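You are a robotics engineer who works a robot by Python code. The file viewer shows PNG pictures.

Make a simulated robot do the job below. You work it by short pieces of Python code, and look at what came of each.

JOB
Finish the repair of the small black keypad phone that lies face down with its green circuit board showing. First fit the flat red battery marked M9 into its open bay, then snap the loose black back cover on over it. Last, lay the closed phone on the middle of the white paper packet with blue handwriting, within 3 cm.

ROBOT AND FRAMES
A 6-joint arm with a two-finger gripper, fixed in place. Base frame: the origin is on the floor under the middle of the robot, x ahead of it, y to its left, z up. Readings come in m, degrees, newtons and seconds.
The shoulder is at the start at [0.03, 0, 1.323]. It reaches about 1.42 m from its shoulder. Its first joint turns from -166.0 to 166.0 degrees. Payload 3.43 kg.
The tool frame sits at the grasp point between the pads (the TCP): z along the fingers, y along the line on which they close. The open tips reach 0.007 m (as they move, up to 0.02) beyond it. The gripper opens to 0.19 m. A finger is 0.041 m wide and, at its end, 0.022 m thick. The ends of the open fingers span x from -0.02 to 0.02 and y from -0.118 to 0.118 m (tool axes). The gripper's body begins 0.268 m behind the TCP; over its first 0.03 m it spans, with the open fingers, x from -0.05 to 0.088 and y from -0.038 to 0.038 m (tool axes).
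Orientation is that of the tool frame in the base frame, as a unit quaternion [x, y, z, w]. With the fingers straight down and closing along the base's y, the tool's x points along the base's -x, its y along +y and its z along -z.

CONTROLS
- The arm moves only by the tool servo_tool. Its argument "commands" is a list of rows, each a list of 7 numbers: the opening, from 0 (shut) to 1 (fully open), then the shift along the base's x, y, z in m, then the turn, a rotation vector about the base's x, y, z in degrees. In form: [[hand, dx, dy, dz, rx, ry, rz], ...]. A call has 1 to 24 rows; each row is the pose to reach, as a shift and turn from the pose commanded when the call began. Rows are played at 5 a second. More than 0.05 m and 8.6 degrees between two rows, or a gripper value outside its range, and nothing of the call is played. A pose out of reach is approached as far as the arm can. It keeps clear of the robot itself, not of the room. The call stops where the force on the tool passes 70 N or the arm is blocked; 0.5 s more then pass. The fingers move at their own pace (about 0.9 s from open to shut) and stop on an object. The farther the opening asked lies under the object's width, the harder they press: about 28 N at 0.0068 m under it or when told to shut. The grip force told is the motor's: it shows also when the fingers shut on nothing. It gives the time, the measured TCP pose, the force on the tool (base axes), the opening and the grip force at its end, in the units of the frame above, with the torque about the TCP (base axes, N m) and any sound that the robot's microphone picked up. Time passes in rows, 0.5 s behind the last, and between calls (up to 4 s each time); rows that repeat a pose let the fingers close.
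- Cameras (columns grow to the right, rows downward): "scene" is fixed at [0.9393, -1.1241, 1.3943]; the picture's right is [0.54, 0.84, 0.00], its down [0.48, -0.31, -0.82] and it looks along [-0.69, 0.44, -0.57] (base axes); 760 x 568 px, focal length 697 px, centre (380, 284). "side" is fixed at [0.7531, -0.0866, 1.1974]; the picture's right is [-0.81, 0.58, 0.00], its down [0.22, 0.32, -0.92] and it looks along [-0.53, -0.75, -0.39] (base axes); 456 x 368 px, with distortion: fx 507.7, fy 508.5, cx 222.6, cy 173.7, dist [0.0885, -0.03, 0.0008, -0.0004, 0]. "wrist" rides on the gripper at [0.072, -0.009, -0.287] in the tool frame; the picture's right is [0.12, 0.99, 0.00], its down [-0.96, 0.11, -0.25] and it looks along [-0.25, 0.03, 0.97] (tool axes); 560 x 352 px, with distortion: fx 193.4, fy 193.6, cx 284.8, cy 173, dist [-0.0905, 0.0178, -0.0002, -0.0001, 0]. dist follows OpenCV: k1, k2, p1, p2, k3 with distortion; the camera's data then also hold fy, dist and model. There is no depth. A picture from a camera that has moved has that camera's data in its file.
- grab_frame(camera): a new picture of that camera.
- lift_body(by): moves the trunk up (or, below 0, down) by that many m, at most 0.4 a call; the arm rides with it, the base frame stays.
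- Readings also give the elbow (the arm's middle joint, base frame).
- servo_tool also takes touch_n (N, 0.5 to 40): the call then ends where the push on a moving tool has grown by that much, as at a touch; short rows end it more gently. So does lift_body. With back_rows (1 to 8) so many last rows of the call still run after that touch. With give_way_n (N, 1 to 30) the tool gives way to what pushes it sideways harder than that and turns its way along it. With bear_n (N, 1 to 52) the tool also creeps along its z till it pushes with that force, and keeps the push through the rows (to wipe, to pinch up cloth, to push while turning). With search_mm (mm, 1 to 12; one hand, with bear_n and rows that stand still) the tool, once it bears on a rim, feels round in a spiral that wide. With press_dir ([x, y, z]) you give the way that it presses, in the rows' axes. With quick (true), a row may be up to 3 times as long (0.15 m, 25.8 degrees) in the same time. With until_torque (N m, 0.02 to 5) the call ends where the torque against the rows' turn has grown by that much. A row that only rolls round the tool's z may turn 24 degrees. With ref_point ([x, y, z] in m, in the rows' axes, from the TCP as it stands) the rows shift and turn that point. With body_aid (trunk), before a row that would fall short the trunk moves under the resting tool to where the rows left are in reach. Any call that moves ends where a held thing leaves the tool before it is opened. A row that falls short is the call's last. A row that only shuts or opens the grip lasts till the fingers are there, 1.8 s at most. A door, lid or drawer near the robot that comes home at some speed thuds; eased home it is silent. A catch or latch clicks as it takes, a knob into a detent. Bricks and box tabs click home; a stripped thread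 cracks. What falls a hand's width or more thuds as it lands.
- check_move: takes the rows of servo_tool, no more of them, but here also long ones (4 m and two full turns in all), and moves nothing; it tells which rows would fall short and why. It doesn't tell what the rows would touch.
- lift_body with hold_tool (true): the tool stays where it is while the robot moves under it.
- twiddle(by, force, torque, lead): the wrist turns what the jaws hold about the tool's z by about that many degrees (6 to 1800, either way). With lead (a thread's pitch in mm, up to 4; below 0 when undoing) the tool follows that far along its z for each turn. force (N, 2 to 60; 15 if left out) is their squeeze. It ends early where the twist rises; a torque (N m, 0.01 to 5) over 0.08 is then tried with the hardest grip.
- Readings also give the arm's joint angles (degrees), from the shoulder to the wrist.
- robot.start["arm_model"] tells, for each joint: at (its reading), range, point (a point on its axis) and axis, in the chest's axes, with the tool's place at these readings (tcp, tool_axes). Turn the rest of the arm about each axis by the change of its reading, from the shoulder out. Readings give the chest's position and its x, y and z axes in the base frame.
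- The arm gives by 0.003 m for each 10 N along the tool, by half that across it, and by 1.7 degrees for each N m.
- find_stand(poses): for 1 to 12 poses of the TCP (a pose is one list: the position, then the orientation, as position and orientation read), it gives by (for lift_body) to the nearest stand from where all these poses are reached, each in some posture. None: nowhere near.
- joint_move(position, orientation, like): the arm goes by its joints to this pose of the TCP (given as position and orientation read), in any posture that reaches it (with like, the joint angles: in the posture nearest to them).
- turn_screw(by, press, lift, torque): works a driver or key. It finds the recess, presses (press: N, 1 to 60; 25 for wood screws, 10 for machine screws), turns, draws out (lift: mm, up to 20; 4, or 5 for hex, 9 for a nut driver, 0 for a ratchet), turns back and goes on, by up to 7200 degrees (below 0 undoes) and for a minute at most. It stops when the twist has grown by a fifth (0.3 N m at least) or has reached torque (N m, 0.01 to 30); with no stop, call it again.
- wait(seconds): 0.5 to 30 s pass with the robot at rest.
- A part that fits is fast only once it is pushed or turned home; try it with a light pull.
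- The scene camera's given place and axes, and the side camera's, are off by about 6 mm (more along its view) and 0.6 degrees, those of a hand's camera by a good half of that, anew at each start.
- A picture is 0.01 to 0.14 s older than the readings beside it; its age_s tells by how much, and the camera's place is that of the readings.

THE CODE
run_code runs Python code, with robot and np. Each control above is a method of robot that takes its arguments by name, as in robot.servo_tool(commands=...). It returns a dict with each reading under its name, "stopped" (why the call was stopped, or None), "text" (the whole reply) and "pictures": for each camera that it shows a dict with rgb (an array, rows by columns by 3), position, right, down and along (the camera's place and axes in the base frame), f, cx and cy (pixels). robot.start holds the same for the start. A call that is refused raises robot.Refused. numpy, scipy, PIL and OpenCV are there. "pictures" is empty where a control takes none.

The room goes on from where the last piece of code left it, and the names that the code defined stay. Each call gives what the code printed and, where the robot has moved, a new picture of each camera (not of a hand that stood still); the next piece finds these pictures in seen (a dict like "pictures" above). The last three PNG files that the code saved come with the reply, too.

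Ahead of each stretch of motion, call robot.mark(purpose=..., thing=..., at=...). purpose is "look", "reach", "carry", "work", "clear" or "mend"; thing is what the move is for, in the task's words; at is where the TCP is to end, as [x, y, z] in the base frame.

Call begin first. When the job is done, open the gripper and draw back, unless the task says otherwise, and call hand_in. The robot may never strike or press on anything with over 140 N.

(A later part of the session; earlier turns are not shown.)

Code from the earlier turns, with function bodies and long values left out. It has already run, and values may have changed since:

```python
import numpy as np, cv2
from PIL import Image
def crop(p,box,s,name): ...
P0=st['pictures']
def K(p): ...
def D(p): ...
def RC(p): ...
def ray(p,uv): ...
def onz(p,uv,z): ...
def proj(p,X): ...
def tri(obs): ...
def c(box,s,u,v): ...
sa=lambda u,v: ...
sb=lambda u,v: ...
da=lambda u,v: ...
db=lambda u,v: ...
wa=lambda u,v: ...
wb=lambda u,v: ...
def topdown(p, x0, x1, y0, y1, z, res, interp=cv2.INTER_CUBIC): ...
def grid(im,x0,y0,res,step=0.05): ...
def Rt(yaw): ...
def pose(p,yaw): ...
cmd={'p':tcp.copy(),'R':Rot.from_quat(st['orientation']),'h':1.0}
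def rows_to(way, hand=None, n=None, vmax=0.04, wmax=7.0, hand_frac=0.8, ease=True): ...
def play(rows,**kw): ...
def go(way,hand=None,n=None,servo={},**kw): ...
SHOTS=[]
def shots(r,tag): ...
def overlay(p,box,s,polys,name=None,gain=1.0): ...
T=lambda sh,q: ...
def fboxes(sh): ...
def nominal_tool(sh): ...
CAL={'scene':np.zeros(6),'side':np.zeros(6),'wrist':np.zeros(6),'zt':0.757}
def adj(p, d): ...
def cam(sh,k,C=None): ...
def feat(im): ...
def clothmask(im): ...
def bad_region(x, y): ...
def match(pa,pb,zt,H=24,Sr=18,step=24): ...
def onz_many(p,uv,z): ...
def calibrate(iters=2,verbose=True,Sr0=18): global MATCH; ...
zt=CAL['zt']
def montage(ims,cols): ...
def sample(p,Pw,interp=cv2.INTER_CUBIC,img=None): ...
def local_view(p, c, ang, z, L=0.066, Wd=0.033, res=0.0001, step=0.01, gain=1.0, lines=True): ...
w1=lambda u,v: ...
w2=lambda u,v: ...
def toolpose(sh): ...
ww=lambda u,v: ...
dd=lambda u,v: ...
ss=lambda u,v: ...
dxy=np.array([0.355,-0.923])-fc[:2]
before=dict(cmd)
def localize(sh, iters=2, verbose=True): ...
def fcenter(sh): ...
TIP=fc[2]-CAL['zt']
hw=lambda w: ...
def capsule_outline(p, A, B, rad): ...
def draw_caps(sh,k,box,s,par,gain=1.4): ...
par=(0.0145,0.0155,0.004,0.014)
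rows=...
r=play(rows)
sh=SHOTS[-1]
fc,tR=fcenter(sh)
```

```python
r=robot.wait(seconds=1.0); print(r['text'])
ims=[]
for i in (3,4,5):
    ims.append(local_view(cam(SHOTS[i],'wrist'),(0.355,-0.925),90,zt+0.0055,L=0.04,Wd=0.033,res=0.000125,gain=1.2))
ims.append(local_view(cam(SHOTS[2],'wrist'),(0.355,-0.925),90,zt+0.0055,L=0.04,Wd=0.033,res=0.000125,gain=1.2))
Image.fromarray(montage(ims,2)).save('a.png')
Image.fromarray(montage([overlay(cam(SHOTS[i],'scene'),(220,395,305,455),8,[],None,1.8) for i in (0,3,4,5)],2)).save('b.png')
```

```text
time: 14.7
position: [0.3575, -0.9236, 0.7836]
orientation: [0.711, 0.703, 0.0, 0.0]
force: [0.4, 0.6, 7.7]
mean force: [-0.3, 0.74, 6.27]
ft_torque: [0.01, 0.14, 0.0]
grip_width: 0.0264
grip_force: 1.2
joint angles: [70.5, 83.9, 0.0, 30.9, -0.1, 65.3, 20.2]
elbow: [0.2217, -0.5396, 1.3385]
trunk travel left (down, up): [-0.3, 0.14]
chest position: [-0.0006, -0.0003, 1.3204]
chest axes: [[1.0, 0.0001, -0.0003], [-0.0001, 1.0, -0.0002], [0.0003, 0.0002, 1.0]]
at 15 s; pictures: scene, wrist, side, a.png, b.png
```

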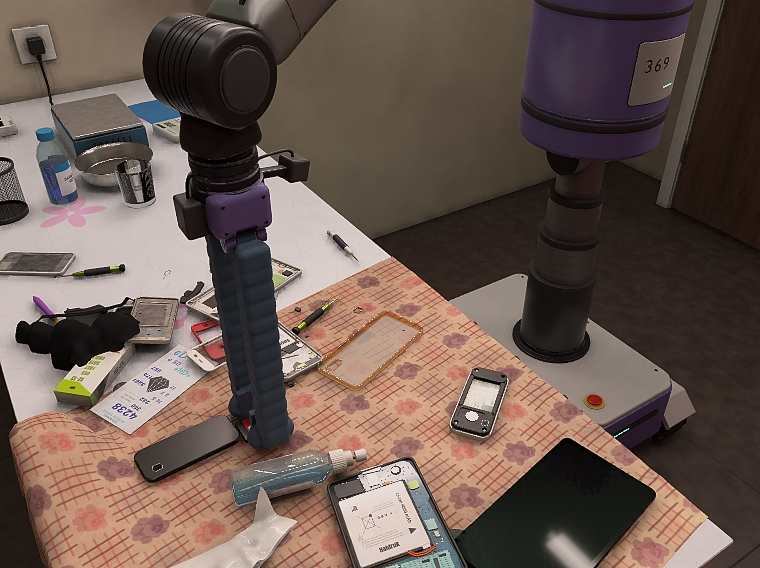

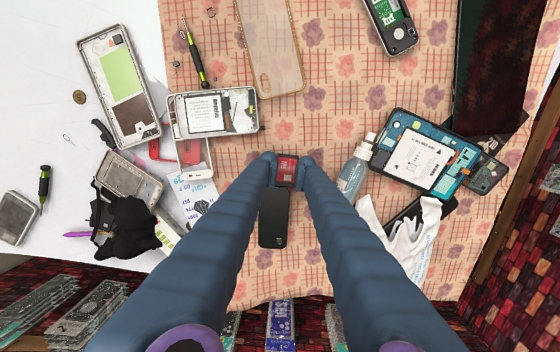

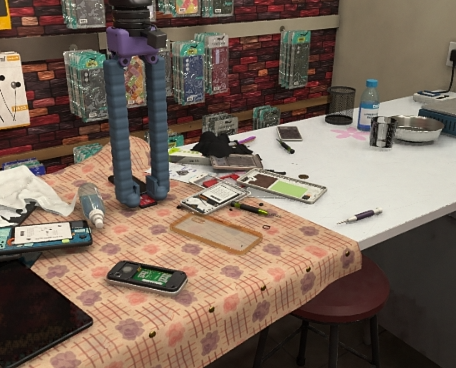

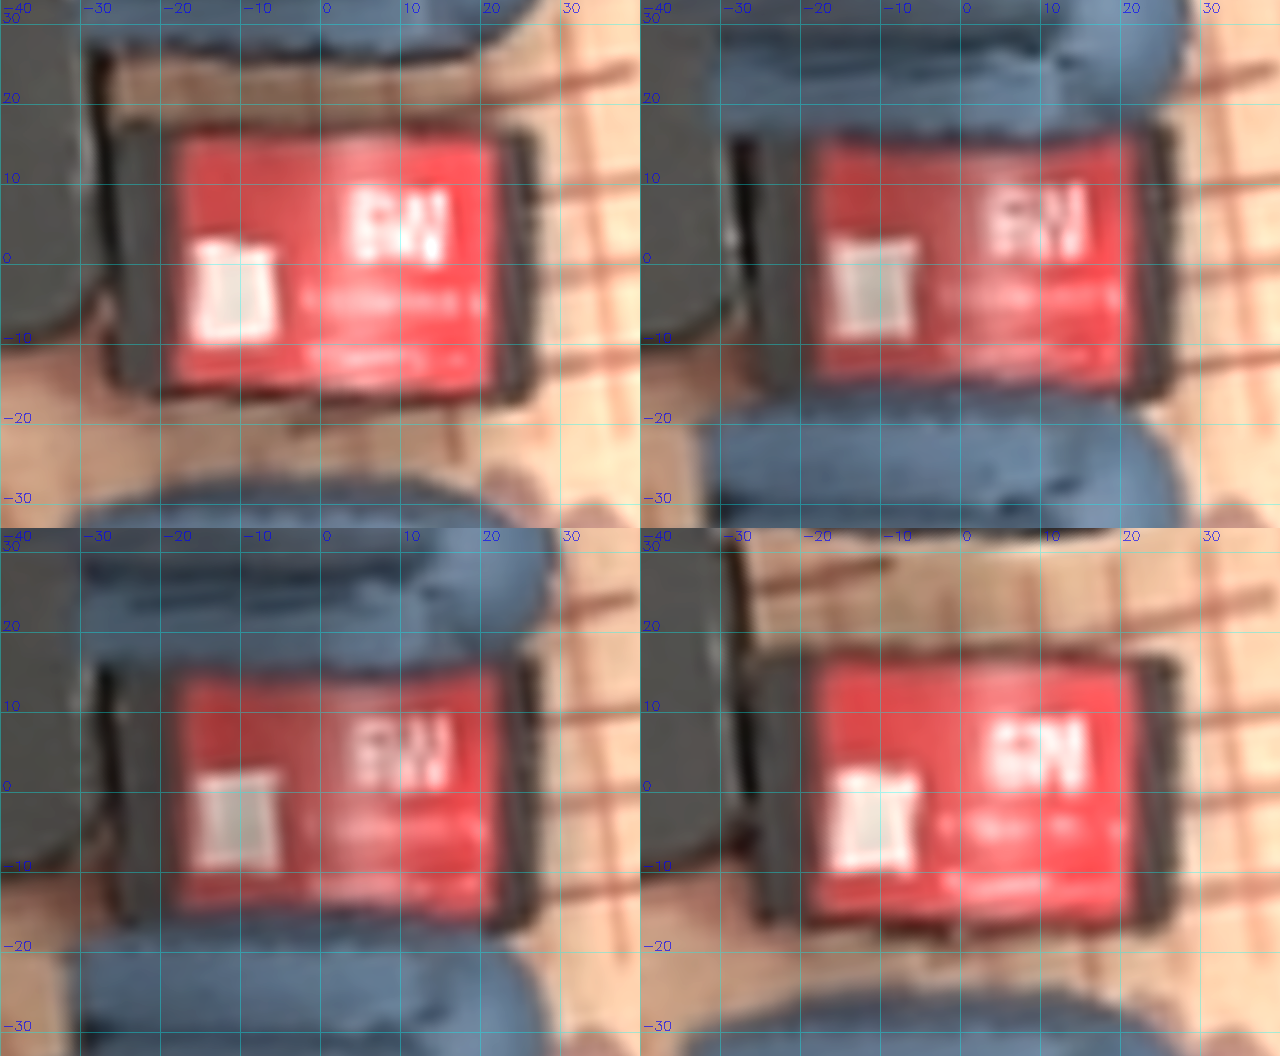

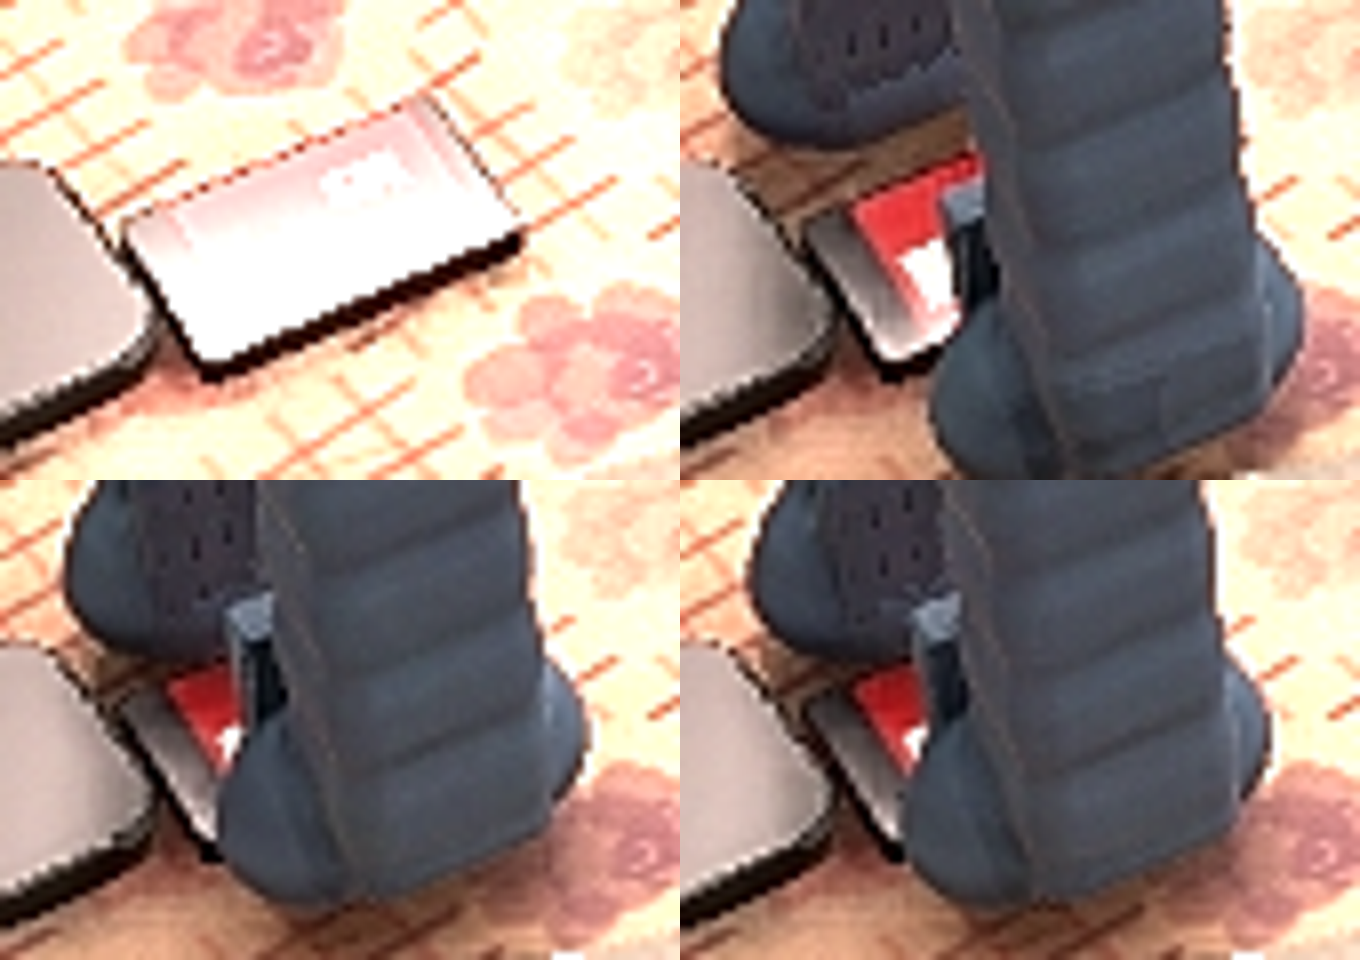

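```python
h=hw(0.044)
rows=[[h,0,0,0.0015,0,0,0],[h,0,0,0.002,0,0,0],[h,0,0,0.002,0,0,0],[h,0,0,0.0005,0,0,0],[h,0,0,-0.0015,0,0,0],[h,0,0,-0.003,0,0,0],[h,0,0,-0.003,0,0,0],[h,0,0,-0.003,0,0,0]]
r=play(rows)
P6=shots(r,'touch2')
sh=SHOTS[-1]; localize(sh); fc,tR=fcenter(sh); print(fc,(tR*Rt(-90).inv()).as_rotvec(degrees=True))
overlay(cam(sh,'wrist'),(245,135,335,205),13,[],'a.png',1.3)
overlay(cam(sh,'side'),(100,165,190,225),12,[],'b.png',1.3)
```

```text
time: 16.4
position: [0.3571, -0.9246, 0.7811]
orientation: [0.71, 0.704, -0.002, -0.001]
force: [-0.8, 0.0, 5.8]
mean force: [0.58, -0.16, 7.49]
ft_torque: [0.0, 0.04, 0.01]
grip_width: 0.0432
grip_force: 0.1
joint angles: [70.4, 84.2, 0.0, 30.4, -0.3, 65.5, 20.4]
elbow: [0.2227, -0.5376, 1.3347]
joints allow a turn about the tool's z of: [150.0, -190.0]
trunk travel left (down, up): [-0.3, 0.14]
chest position: [-0.0006, -0.0003, 1.3204]
chest axes: [[1.0, 0.0001, -0.0004], [-0.0001, 1.0, -0.0002], [0.0004, 0.0002, 1.0]]
cmd [ 0.3573 -0.9258  0.7774] n rows 8
touch2 255 rms 0.099 [-0.3  1.6 -0.5 -0.5  0.1  0.5]
[ 0.35419822 -0.92302929  0.78037154] [ 0.07495909  0.32951731 -0.68547724]
at 17 s; pictures: scene, wrist, side, a.png, b.png
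```

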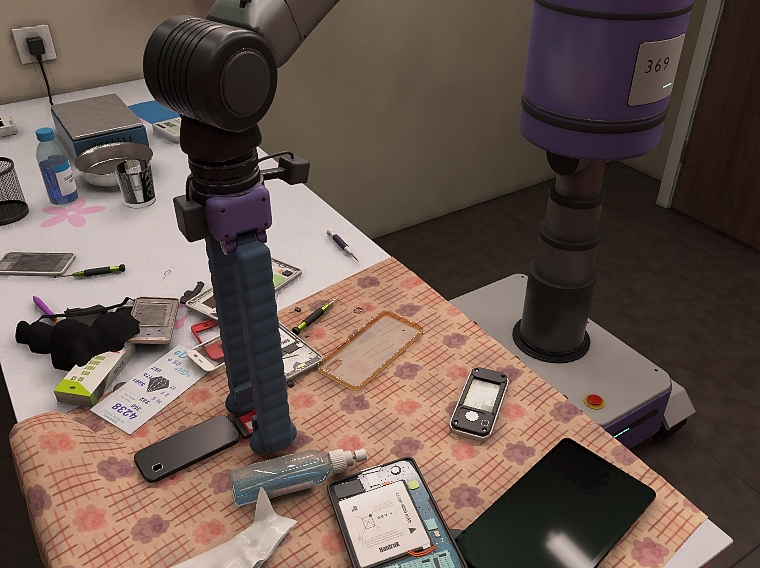

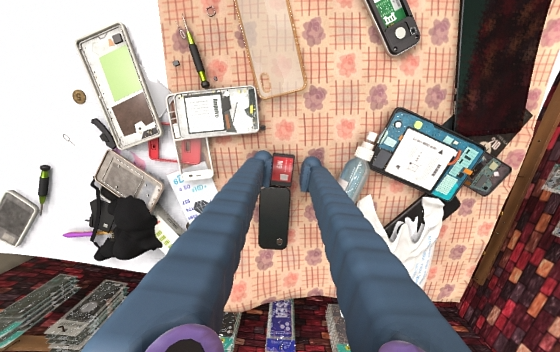

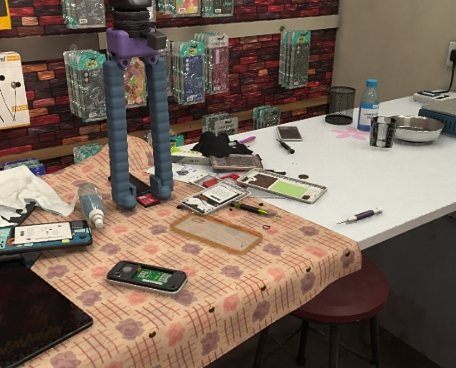

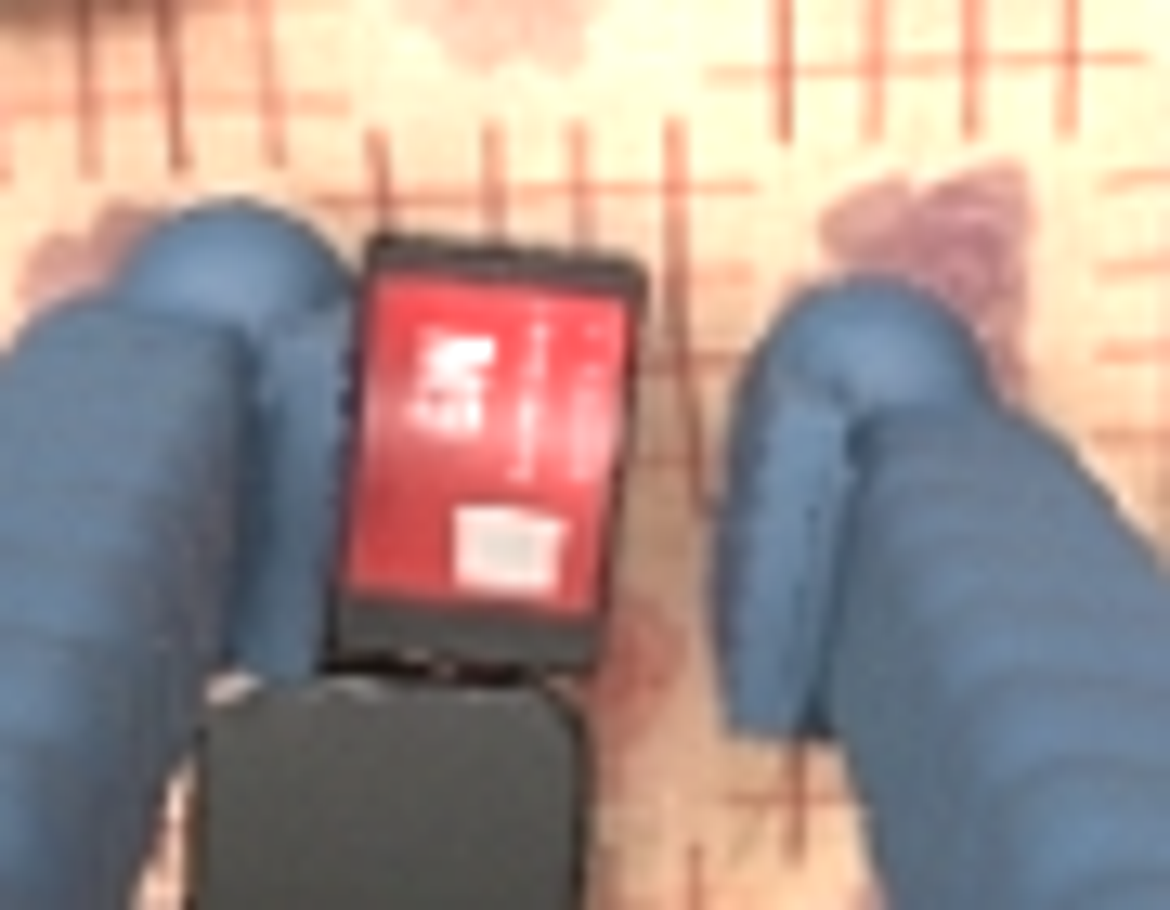

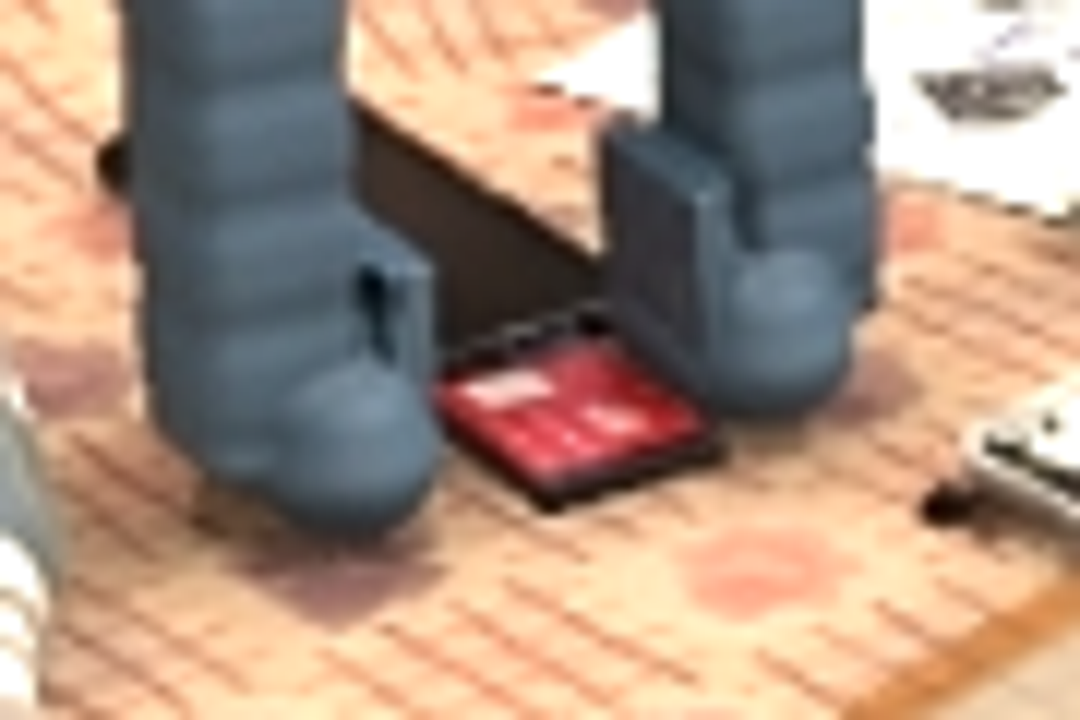

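```python
ims=[local_view(cam(SHOTS[6],k),(0.3485,-0.924),90,zt+0.0055,L=0.04,Wd=0.033,res=0.000125,gain=1.3) for k in('wrist','scene','side')]
ims.append(overlay(cam(SHOTS[6],'scene'),(220,395,300,460),8,[],None,1.8))
Image.fromarray(montage(ims,2)).save('a.png')
a=np.asarray(SHOTS[6]['pics']['scene']['rgb']).astype(int);b=np.asarray(P0['scene']['rgb']).astype(int)
Image.fromarray(np.clip(np.abs(a-b)*4,0,255).astype(np.uint8)).crop((80,300,420,560)).resize((1020,780)).save('b.png')
```

```text
at 17 s; pictures: a.png, b.png
```

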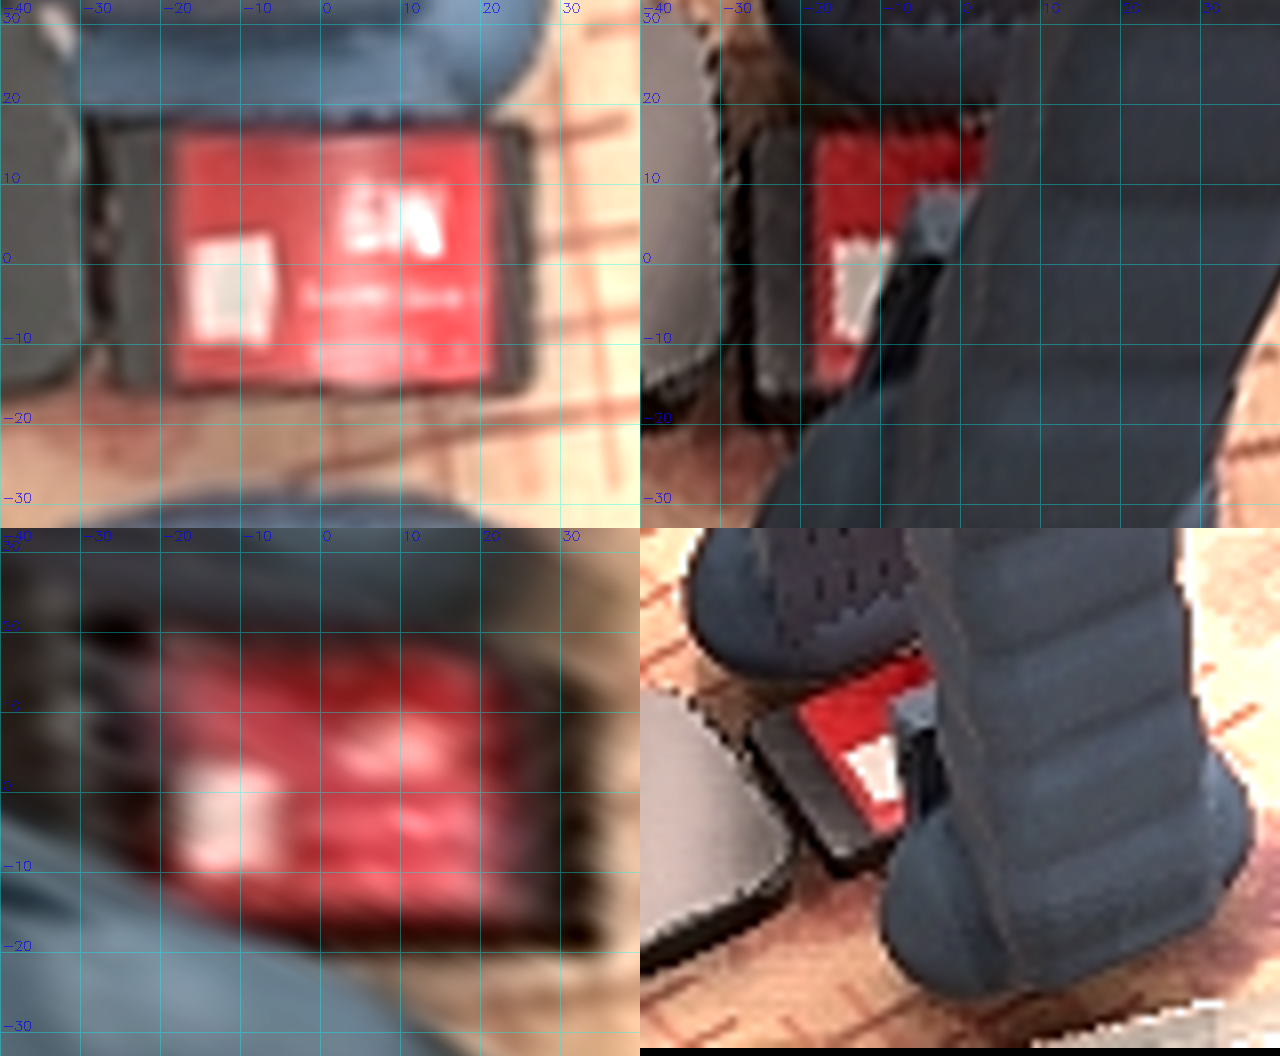

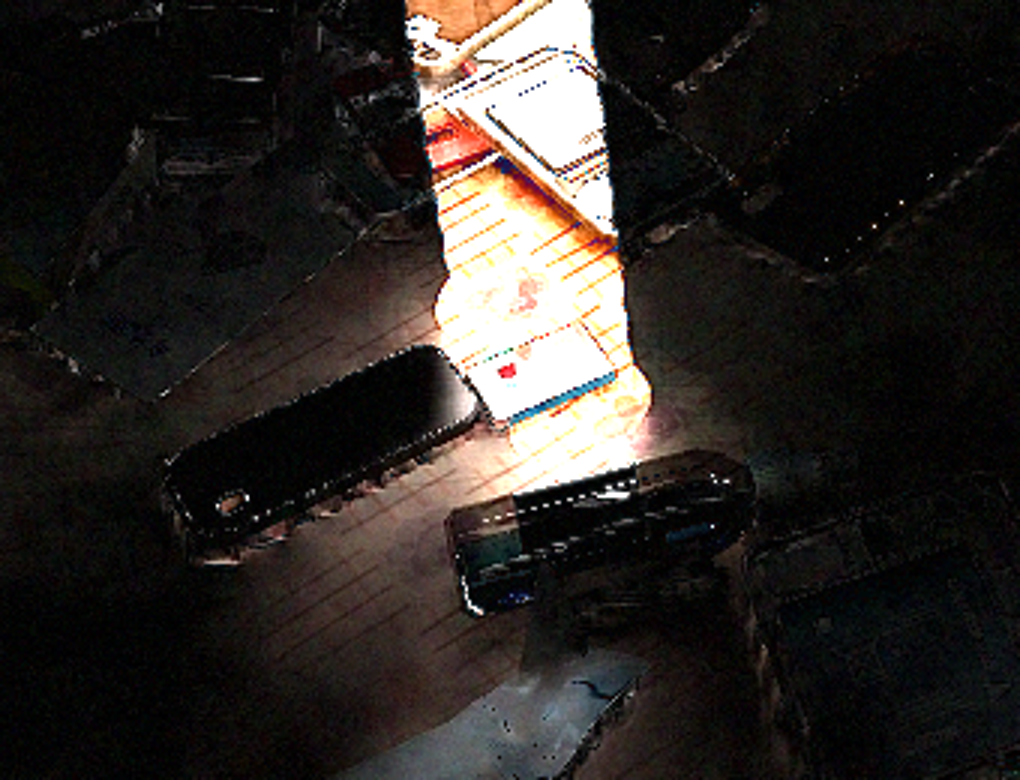

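```python
h=hw(0.044); dx=0.348-0.3548; dy=-0.0003
rows=[[h,0,0,0.004,0,0,0],[h,dx*0.3,dy,0.0055,0,0,0],[h,dx,dy,0.005,0,0,0],[h,dx,dy,0.003,0,0,0],[h,dx,dy,0.002,0,0,0],[h,dx,dy,0.002,0,0,0],
      [hw(0.040),dx,dy,0.002,0,0,0],[hw(0.036),dx,dy,0.002,0,0,0],[hw(0.032),dx,dy,0.002,0,0,0],[hw(0.032),dx,dy,0.002,0,0,0],[hw(0.032),dx,dy,0.002,0,0,0]]
r=play(rows)
P7=shots(r,'grip_bat3')
sh=SHOTS[-1]; localize(sh); fc,tR=fcenter(sh); print(fc,(tR*Rt(-90).inv()).as_rotvec(degrees=True))
ims=[local_view(cam(sh,k),(0.3485,-0.924),90,zt+0.0055,L=0.04,Wd=0.033,res=0.000125,gain=1.3) for k in('wrist','scene')]
ims+= [overlay(cam(sh,'side'),(110,165,190,225),8,[],None,1.3),overlay(cam(sh,'scene'),(220,395,300,460),8,[],None,1.8)]
Image.fromarray(montage(ims,2)).save('a.png')
```

```text
time: 19.2
position: [0.3515, -0.9239, 0.7806]
orientation: [0.711, 0.703, -0.001, 0.001]
force: [0.3, 0.5, 3.7]
mean force: [-0.1, 0.1, 3.48]
ft_torque: [-0.02, -0.02, -0.03]
grip_width: 0.0314
grip_force: 0.7
joint angles: [70.9, 83.4, 0.0, 32.3, 0.0, 64.2, 19.7]
elbow: [0.2148, -0.54, 1.3439]
joints allow a turn about the tool's z of: [150.0, -190.0]
trunk travel left (down, up): [-0.3, 0.14]
chest position: [-0.0005, -0.0005, 1.3204]
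chest axes: [[1.0, 0.0001, -0.0004], [-0.0001, 1.0, 0.0], [0.0004, 0.0, 1.0]]
cmd [ 0.3505 -0.9261  0.7794] n rows 11
grip_bat3 246 rms 0.098 [-0.3  0.9 -0.1  1.   0.6  0. ]
[ 0.34852092 -0.92348173  0.780308  ] [-0.03873262  0.03348366 -0.60185648]
at 19 s; pictures: scene, wrist, side, a.png
```

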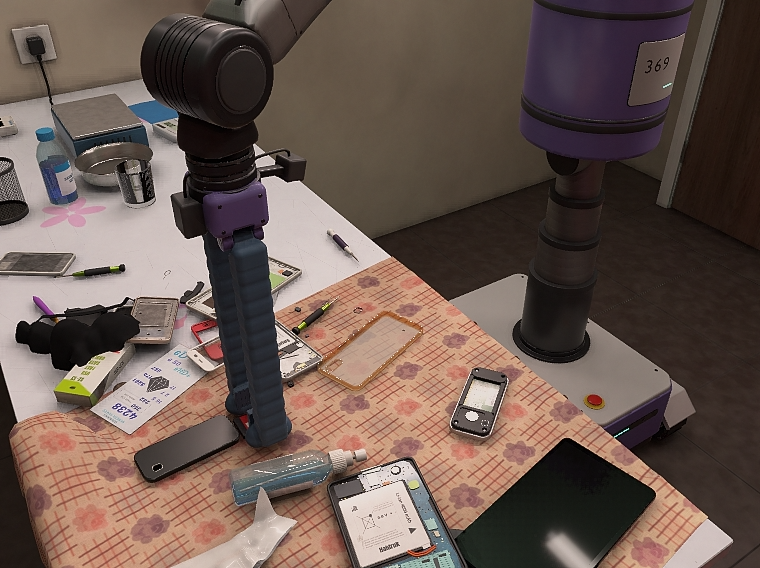

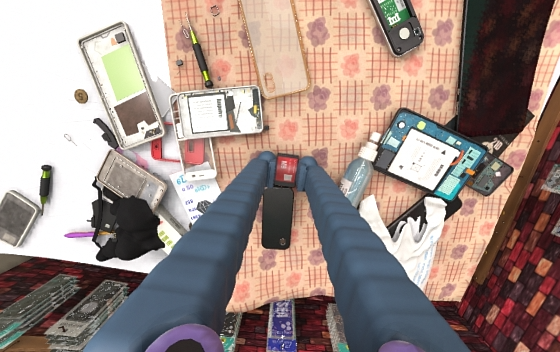

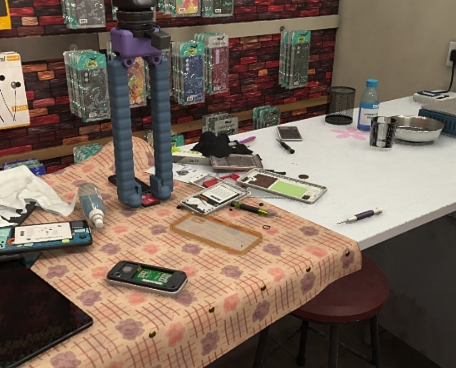

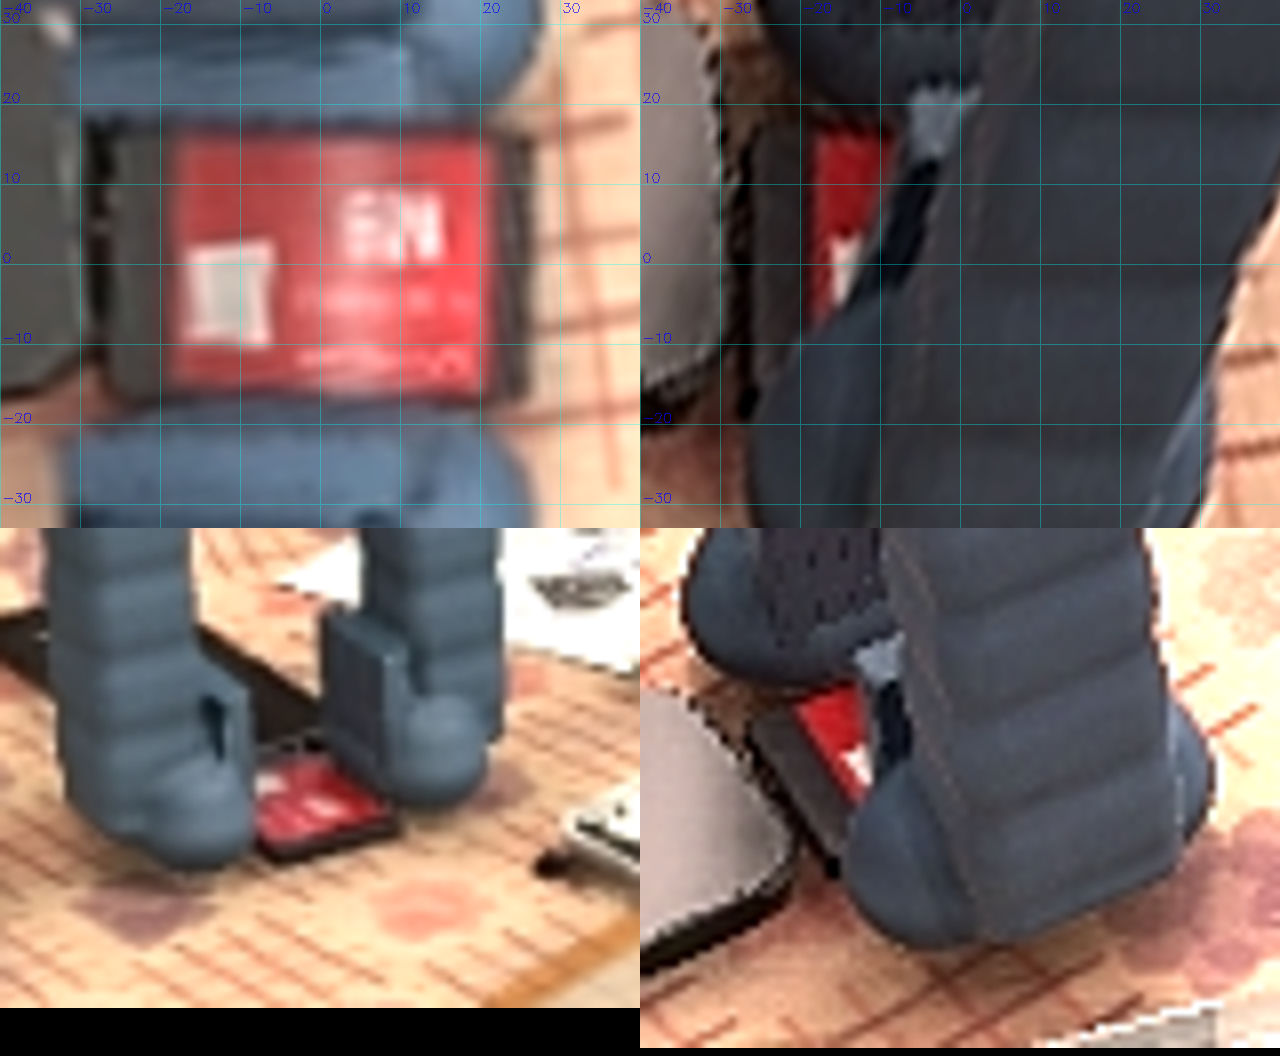

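```python
r=play([[hw(0.0289),0,0,0,0,0,0]]*3)
P8=shots(r,'grip_bat4')
sh=SHOTS[-1]; localize(sh); fc,tR=fcenter(sh); print(fc,(tR*Rt(-90).inv()).as_rotvec(degrees=True))
ims=[local_view(cam(sh,k),(0.3485,-0.924),90,zt+0.0055,L=0.04,Wd=0.033,res=0.000125,gain=1.3) for k in('wrist','scene')]
ims+= [overlay(cam(sh,'side'),(110,165,190,225),8,[],None,1.3),overlay(cam(sh,'scene'),(220,395,300,460),8,[],None,1.8)]
Image.fromarray(montage(ims,2)).save('a.png')
```

```text
time: 20.2
position: [0.3521, -0.926, 0.7816]
orientation: [0.711, 0.703, -0.002, -0.001]
force: [0.6, 0.2, 6.2]
mean force: [0.96, 0.02, 6.13]
ft_torque: [0.07, 0.12, 0.03]
grip_width: 0.0292
grip_force: 3.2
joint angles: [70.8, 83.3, 0.0, 32.4, -0.2, 64.2, 19.8]
elbow: [0.2175, -0.5377, 1.3453]
joints allow a turn about the tool's z of: [150.0, -190.0]
trunk travel left (down, up): [-0.3, 0.14]
chest position: [-0.0006, -0.0003, 1.3204]
chest axes: [[1.0, 0.0, -0.0004], [0.0, 1.0, -0.0002], [0.0004, 0.0002, 1.0]]
cmd [ 0.3505 -0.9261  0.7794] n rows 3
grip_bat4 248 rms 0.101 [-1.   0.6 -0.1 -0.6 -0.1 -2. ]
[ 0.3485499  -0.92352649  0.78183748] [-0.08319107  0.1809251  -0.6069064 ]
at 20 s; pictures: scene, wrist, side, a.png
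```

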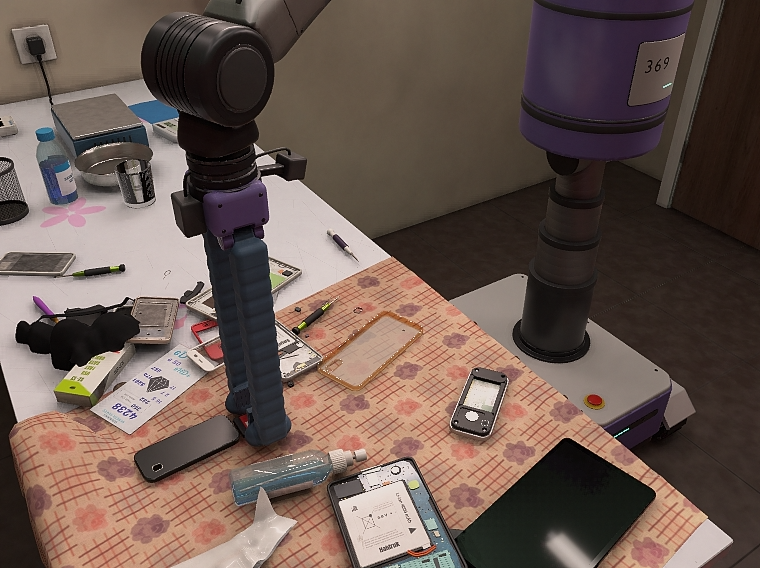

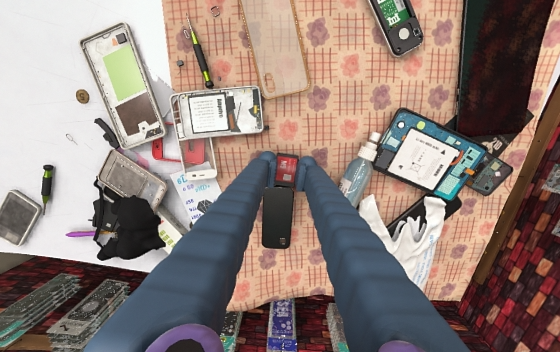

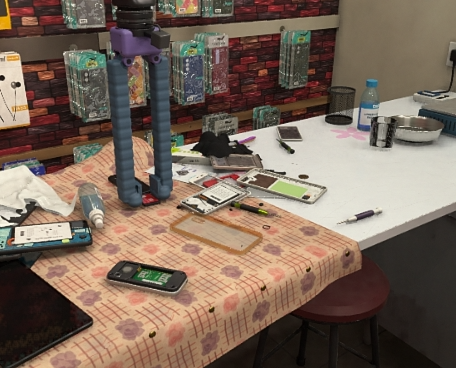

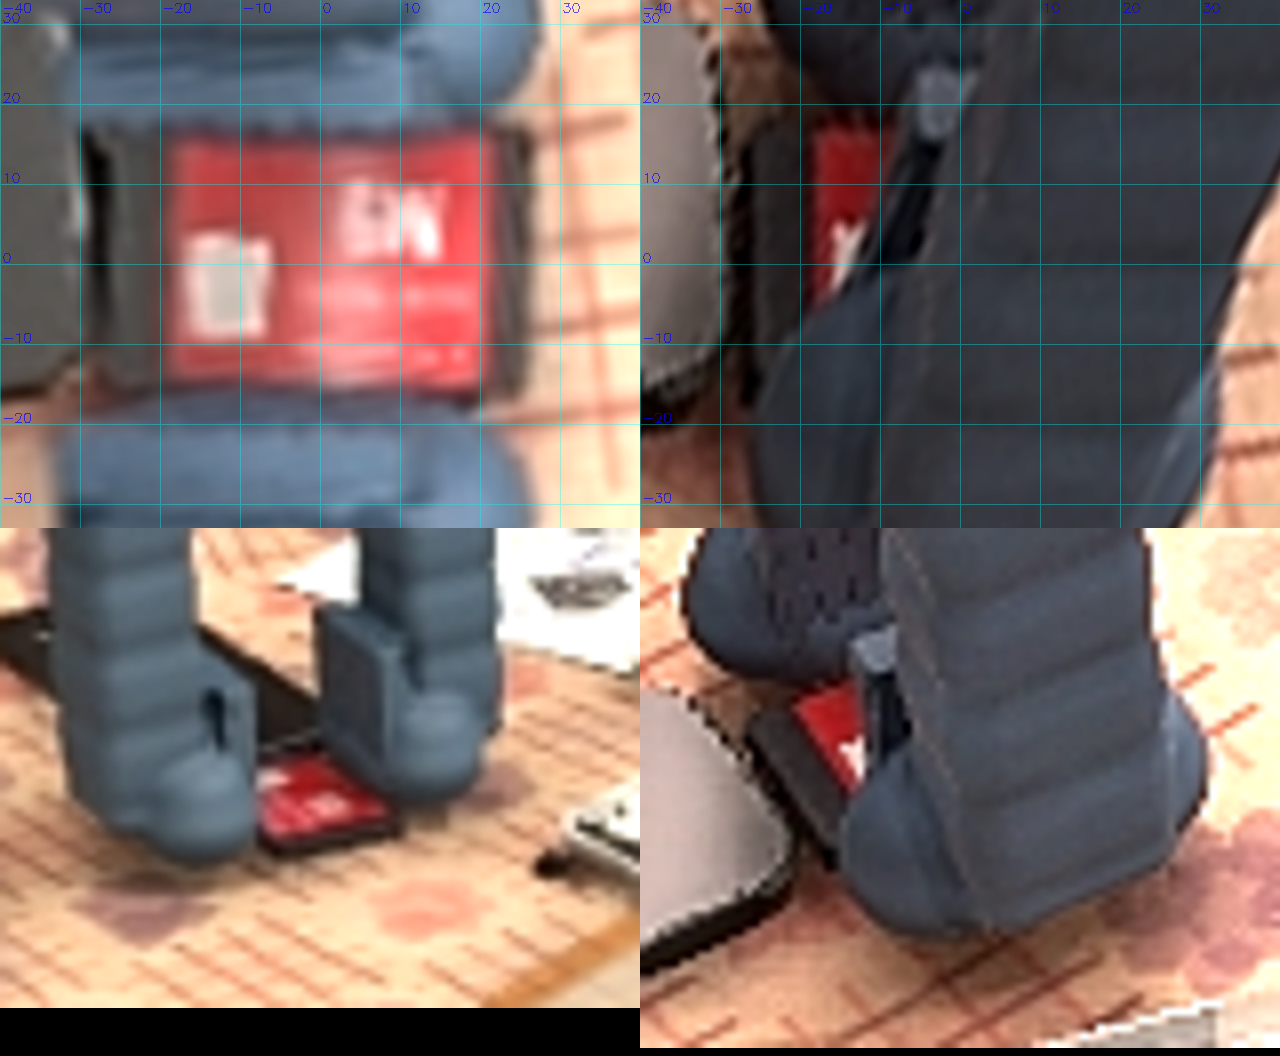

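```python
h0=cmd['h']
rows=[[h0,0,0,0.003,0,0,0],[h0,0,0,0.0035,0,0,0],[hw(0.038),0,0,0.0035,0,0,0],[hw(0.038),0,0,0.0035,0,0,0],[hw(0.038),0,0,0.002,0,0,0],[hw(0.038),0,0,-0.0004,0,0,0],[hw(0.038),0,0,-0.0004,0,0,0],
      [hw(0.0342),0,0,-0.0004,0,0,0],[hw(0.031),0,0,-0.0004,0,0,0],[hw(0.031),0,0,-0.0004,0,0,0],[hw(0.031),0,0,-0.0004,0,0,0]]
r=play(rows)
def look_bat(r,tag):
    global sh,fc,tR
    shots(r,tag); sh=SHOTS[-1]; localize(sh); fc,tR=fcenter(sh); print(fc,(tR*Rt(-90).inv()).as_rotvec(degrees=True))
    ims=[local_view(cam(sh,k),(0.3485,-0.924),90,zt+0.0055,L=0.04,Wd=0.033,res=0.000125,gain=1.3) for k in('wrist','scene')]
    ims+= [overlay(cam(sh,'side'),(110,165,190,225),8,[],None,1.3),overlay(cam(sh,'scene'),(220,395,300,460),8,[],None,1.8)]
    Image.fromarray(montage(ims,2)).save('a.png')
look_bat(r,'grip_bat5')
```

```text
time: 23.2
position: [0.3513, -0.9237, 0.7832]
orientation: [0.711, 0.703, -0.003, 0.0]
force: [0.7, 1.8, 8.6]
mean force: [-0.32, 0.62, 8.07]
ft_torque: [0.04, 0.15, -0.04]
grip_width: 0.0313
grip_force: 0.0
joint angles: [70.8, 83.0, 0.0, 33.1, -0.3, 63.7, 20.0]
elbow: [0.2161, -0.5381, 1.3479]
joints allow a turn about the tool's z of: [150.0, -190.0]
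trunk travel left (down, up): [-0.3, 0.14]
chest position: [0.0013, 0.0, 1.3216]
chest axes: [[1.0, 0.0, -0.0003], [0.0, 1.0, -0.0003], [0.0003, 0.0003, 1.0]]
cmd [ 0.3505 -0.9261  0.779 ] n rows 11
grip_bat5 248 rms 0.102 [-0.5  1.2  0.2  0.6  0.1  0.7]
[ 0.34798901 -0.92286333  0.78189771] [-0.18175303  0.22539609 -0.7229611 ]
at 23 s; pictures: scene, wrist, side, a.png
```

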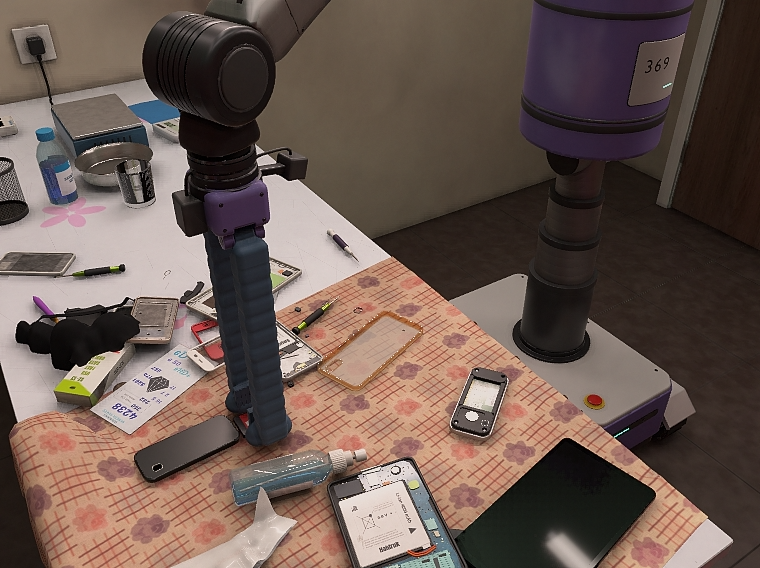

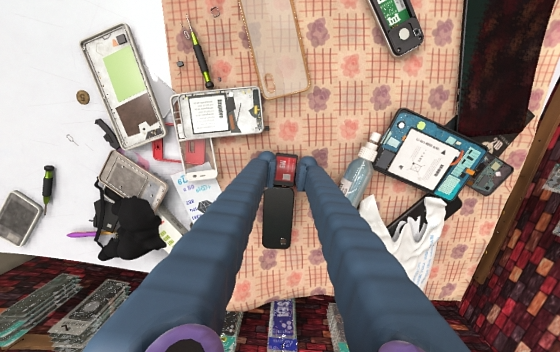

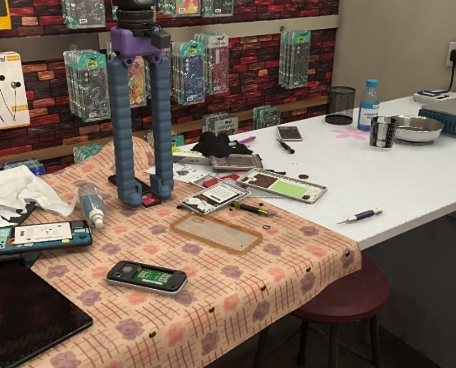

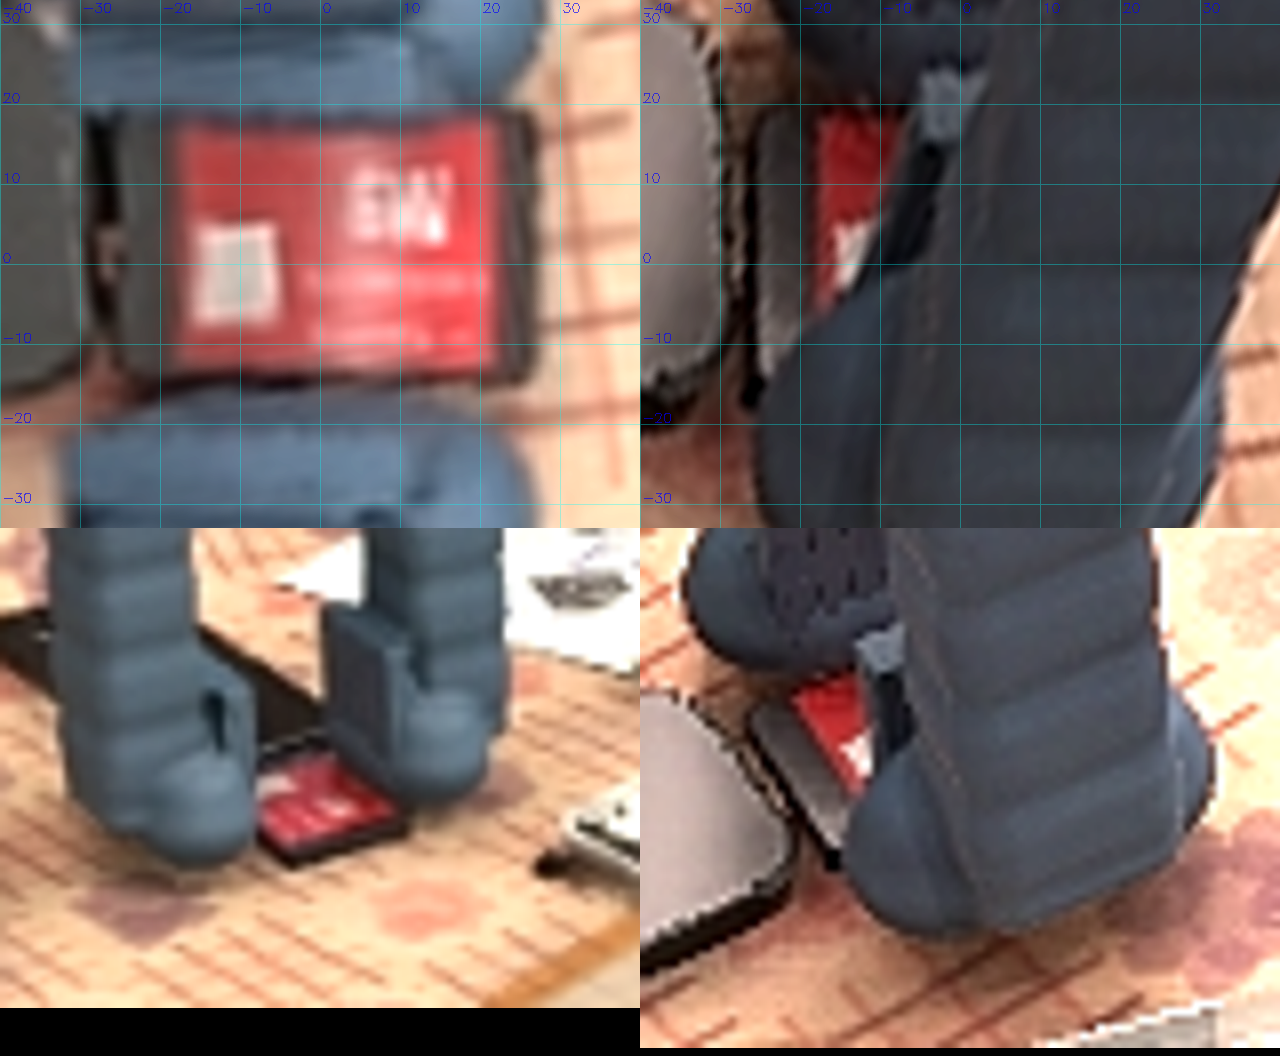

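```python
h0=cmd['h']; dx=0.3461-0.3485; dy=0.0007; h=hw(0.041); zz=0.0003
rows=[[h0,0,0,0.005,0,0,0],[h0,0,0,0.0075,0,0,0],[h0,dx/2,dy,0.0075,0,0,0],[h,dx,dy,0.007,0,0,0],[h,dx,dy,0.006,0,0,0],[h,dx,dy,0.003,0,0,0],[h,dx,dy,zz,0,0,0],[h,dx,dy,zz,0,0,0],
      [hw(0.0376),dx,dy,zz,0,0,0],[hw(0.0343),dx,dy,zz,0,0,0],[hw(0.031),dx,dy,zz,0,0,0],[hw(0.031),dx,dy,zz,0,0,0],[hw(0.031),dx,dy,zz,0,0,0]]
r=play(rows)
look_bat(r,'grip_bat6')
```

```text
time: 27.2
position: [0.3484, -0.9233, 0.7811]
orientation: [0.712, 0.702, -0.001, -0.001]
force: [0.4, 1.0, 7.2]
mean force: [-0.19, 0.52, 4.82]
ft_torque: [0.05, 0.05, 0.04]
grip_width: 0.0313
grip_force: 0.1
joint angles: [70.9, 83.1, 0.0, 33.1, -0.2, 63.9, 19.9]
elbow: [0.2154, -0.5382, 1.3476]
joints allow a turn about the tool's z of: [150.0, -190.0]
trunk travel left (down, up): [-0.3, 0.14]
chest position: [0.0012, -0.0002, 1.3216]
chest axes: [[1.0, 0.0, -0.0002], [0.0, 1.0, -0.0001], [0.0002, 0.0001, 1.0]]
cmd [ 0.3481 -0.9254  0.7793] n rows 13
grip_bat6 246 rms 0.103 [-1.4  0.6  0.2 -1.5  1.7 -0.7]
[ 0.34654205 -0.92199425  0.78038884] [-0.10186611  0.14602716 -0.7338965 ]
at 27 s; pictures: scene, wrist, side, a.png
```

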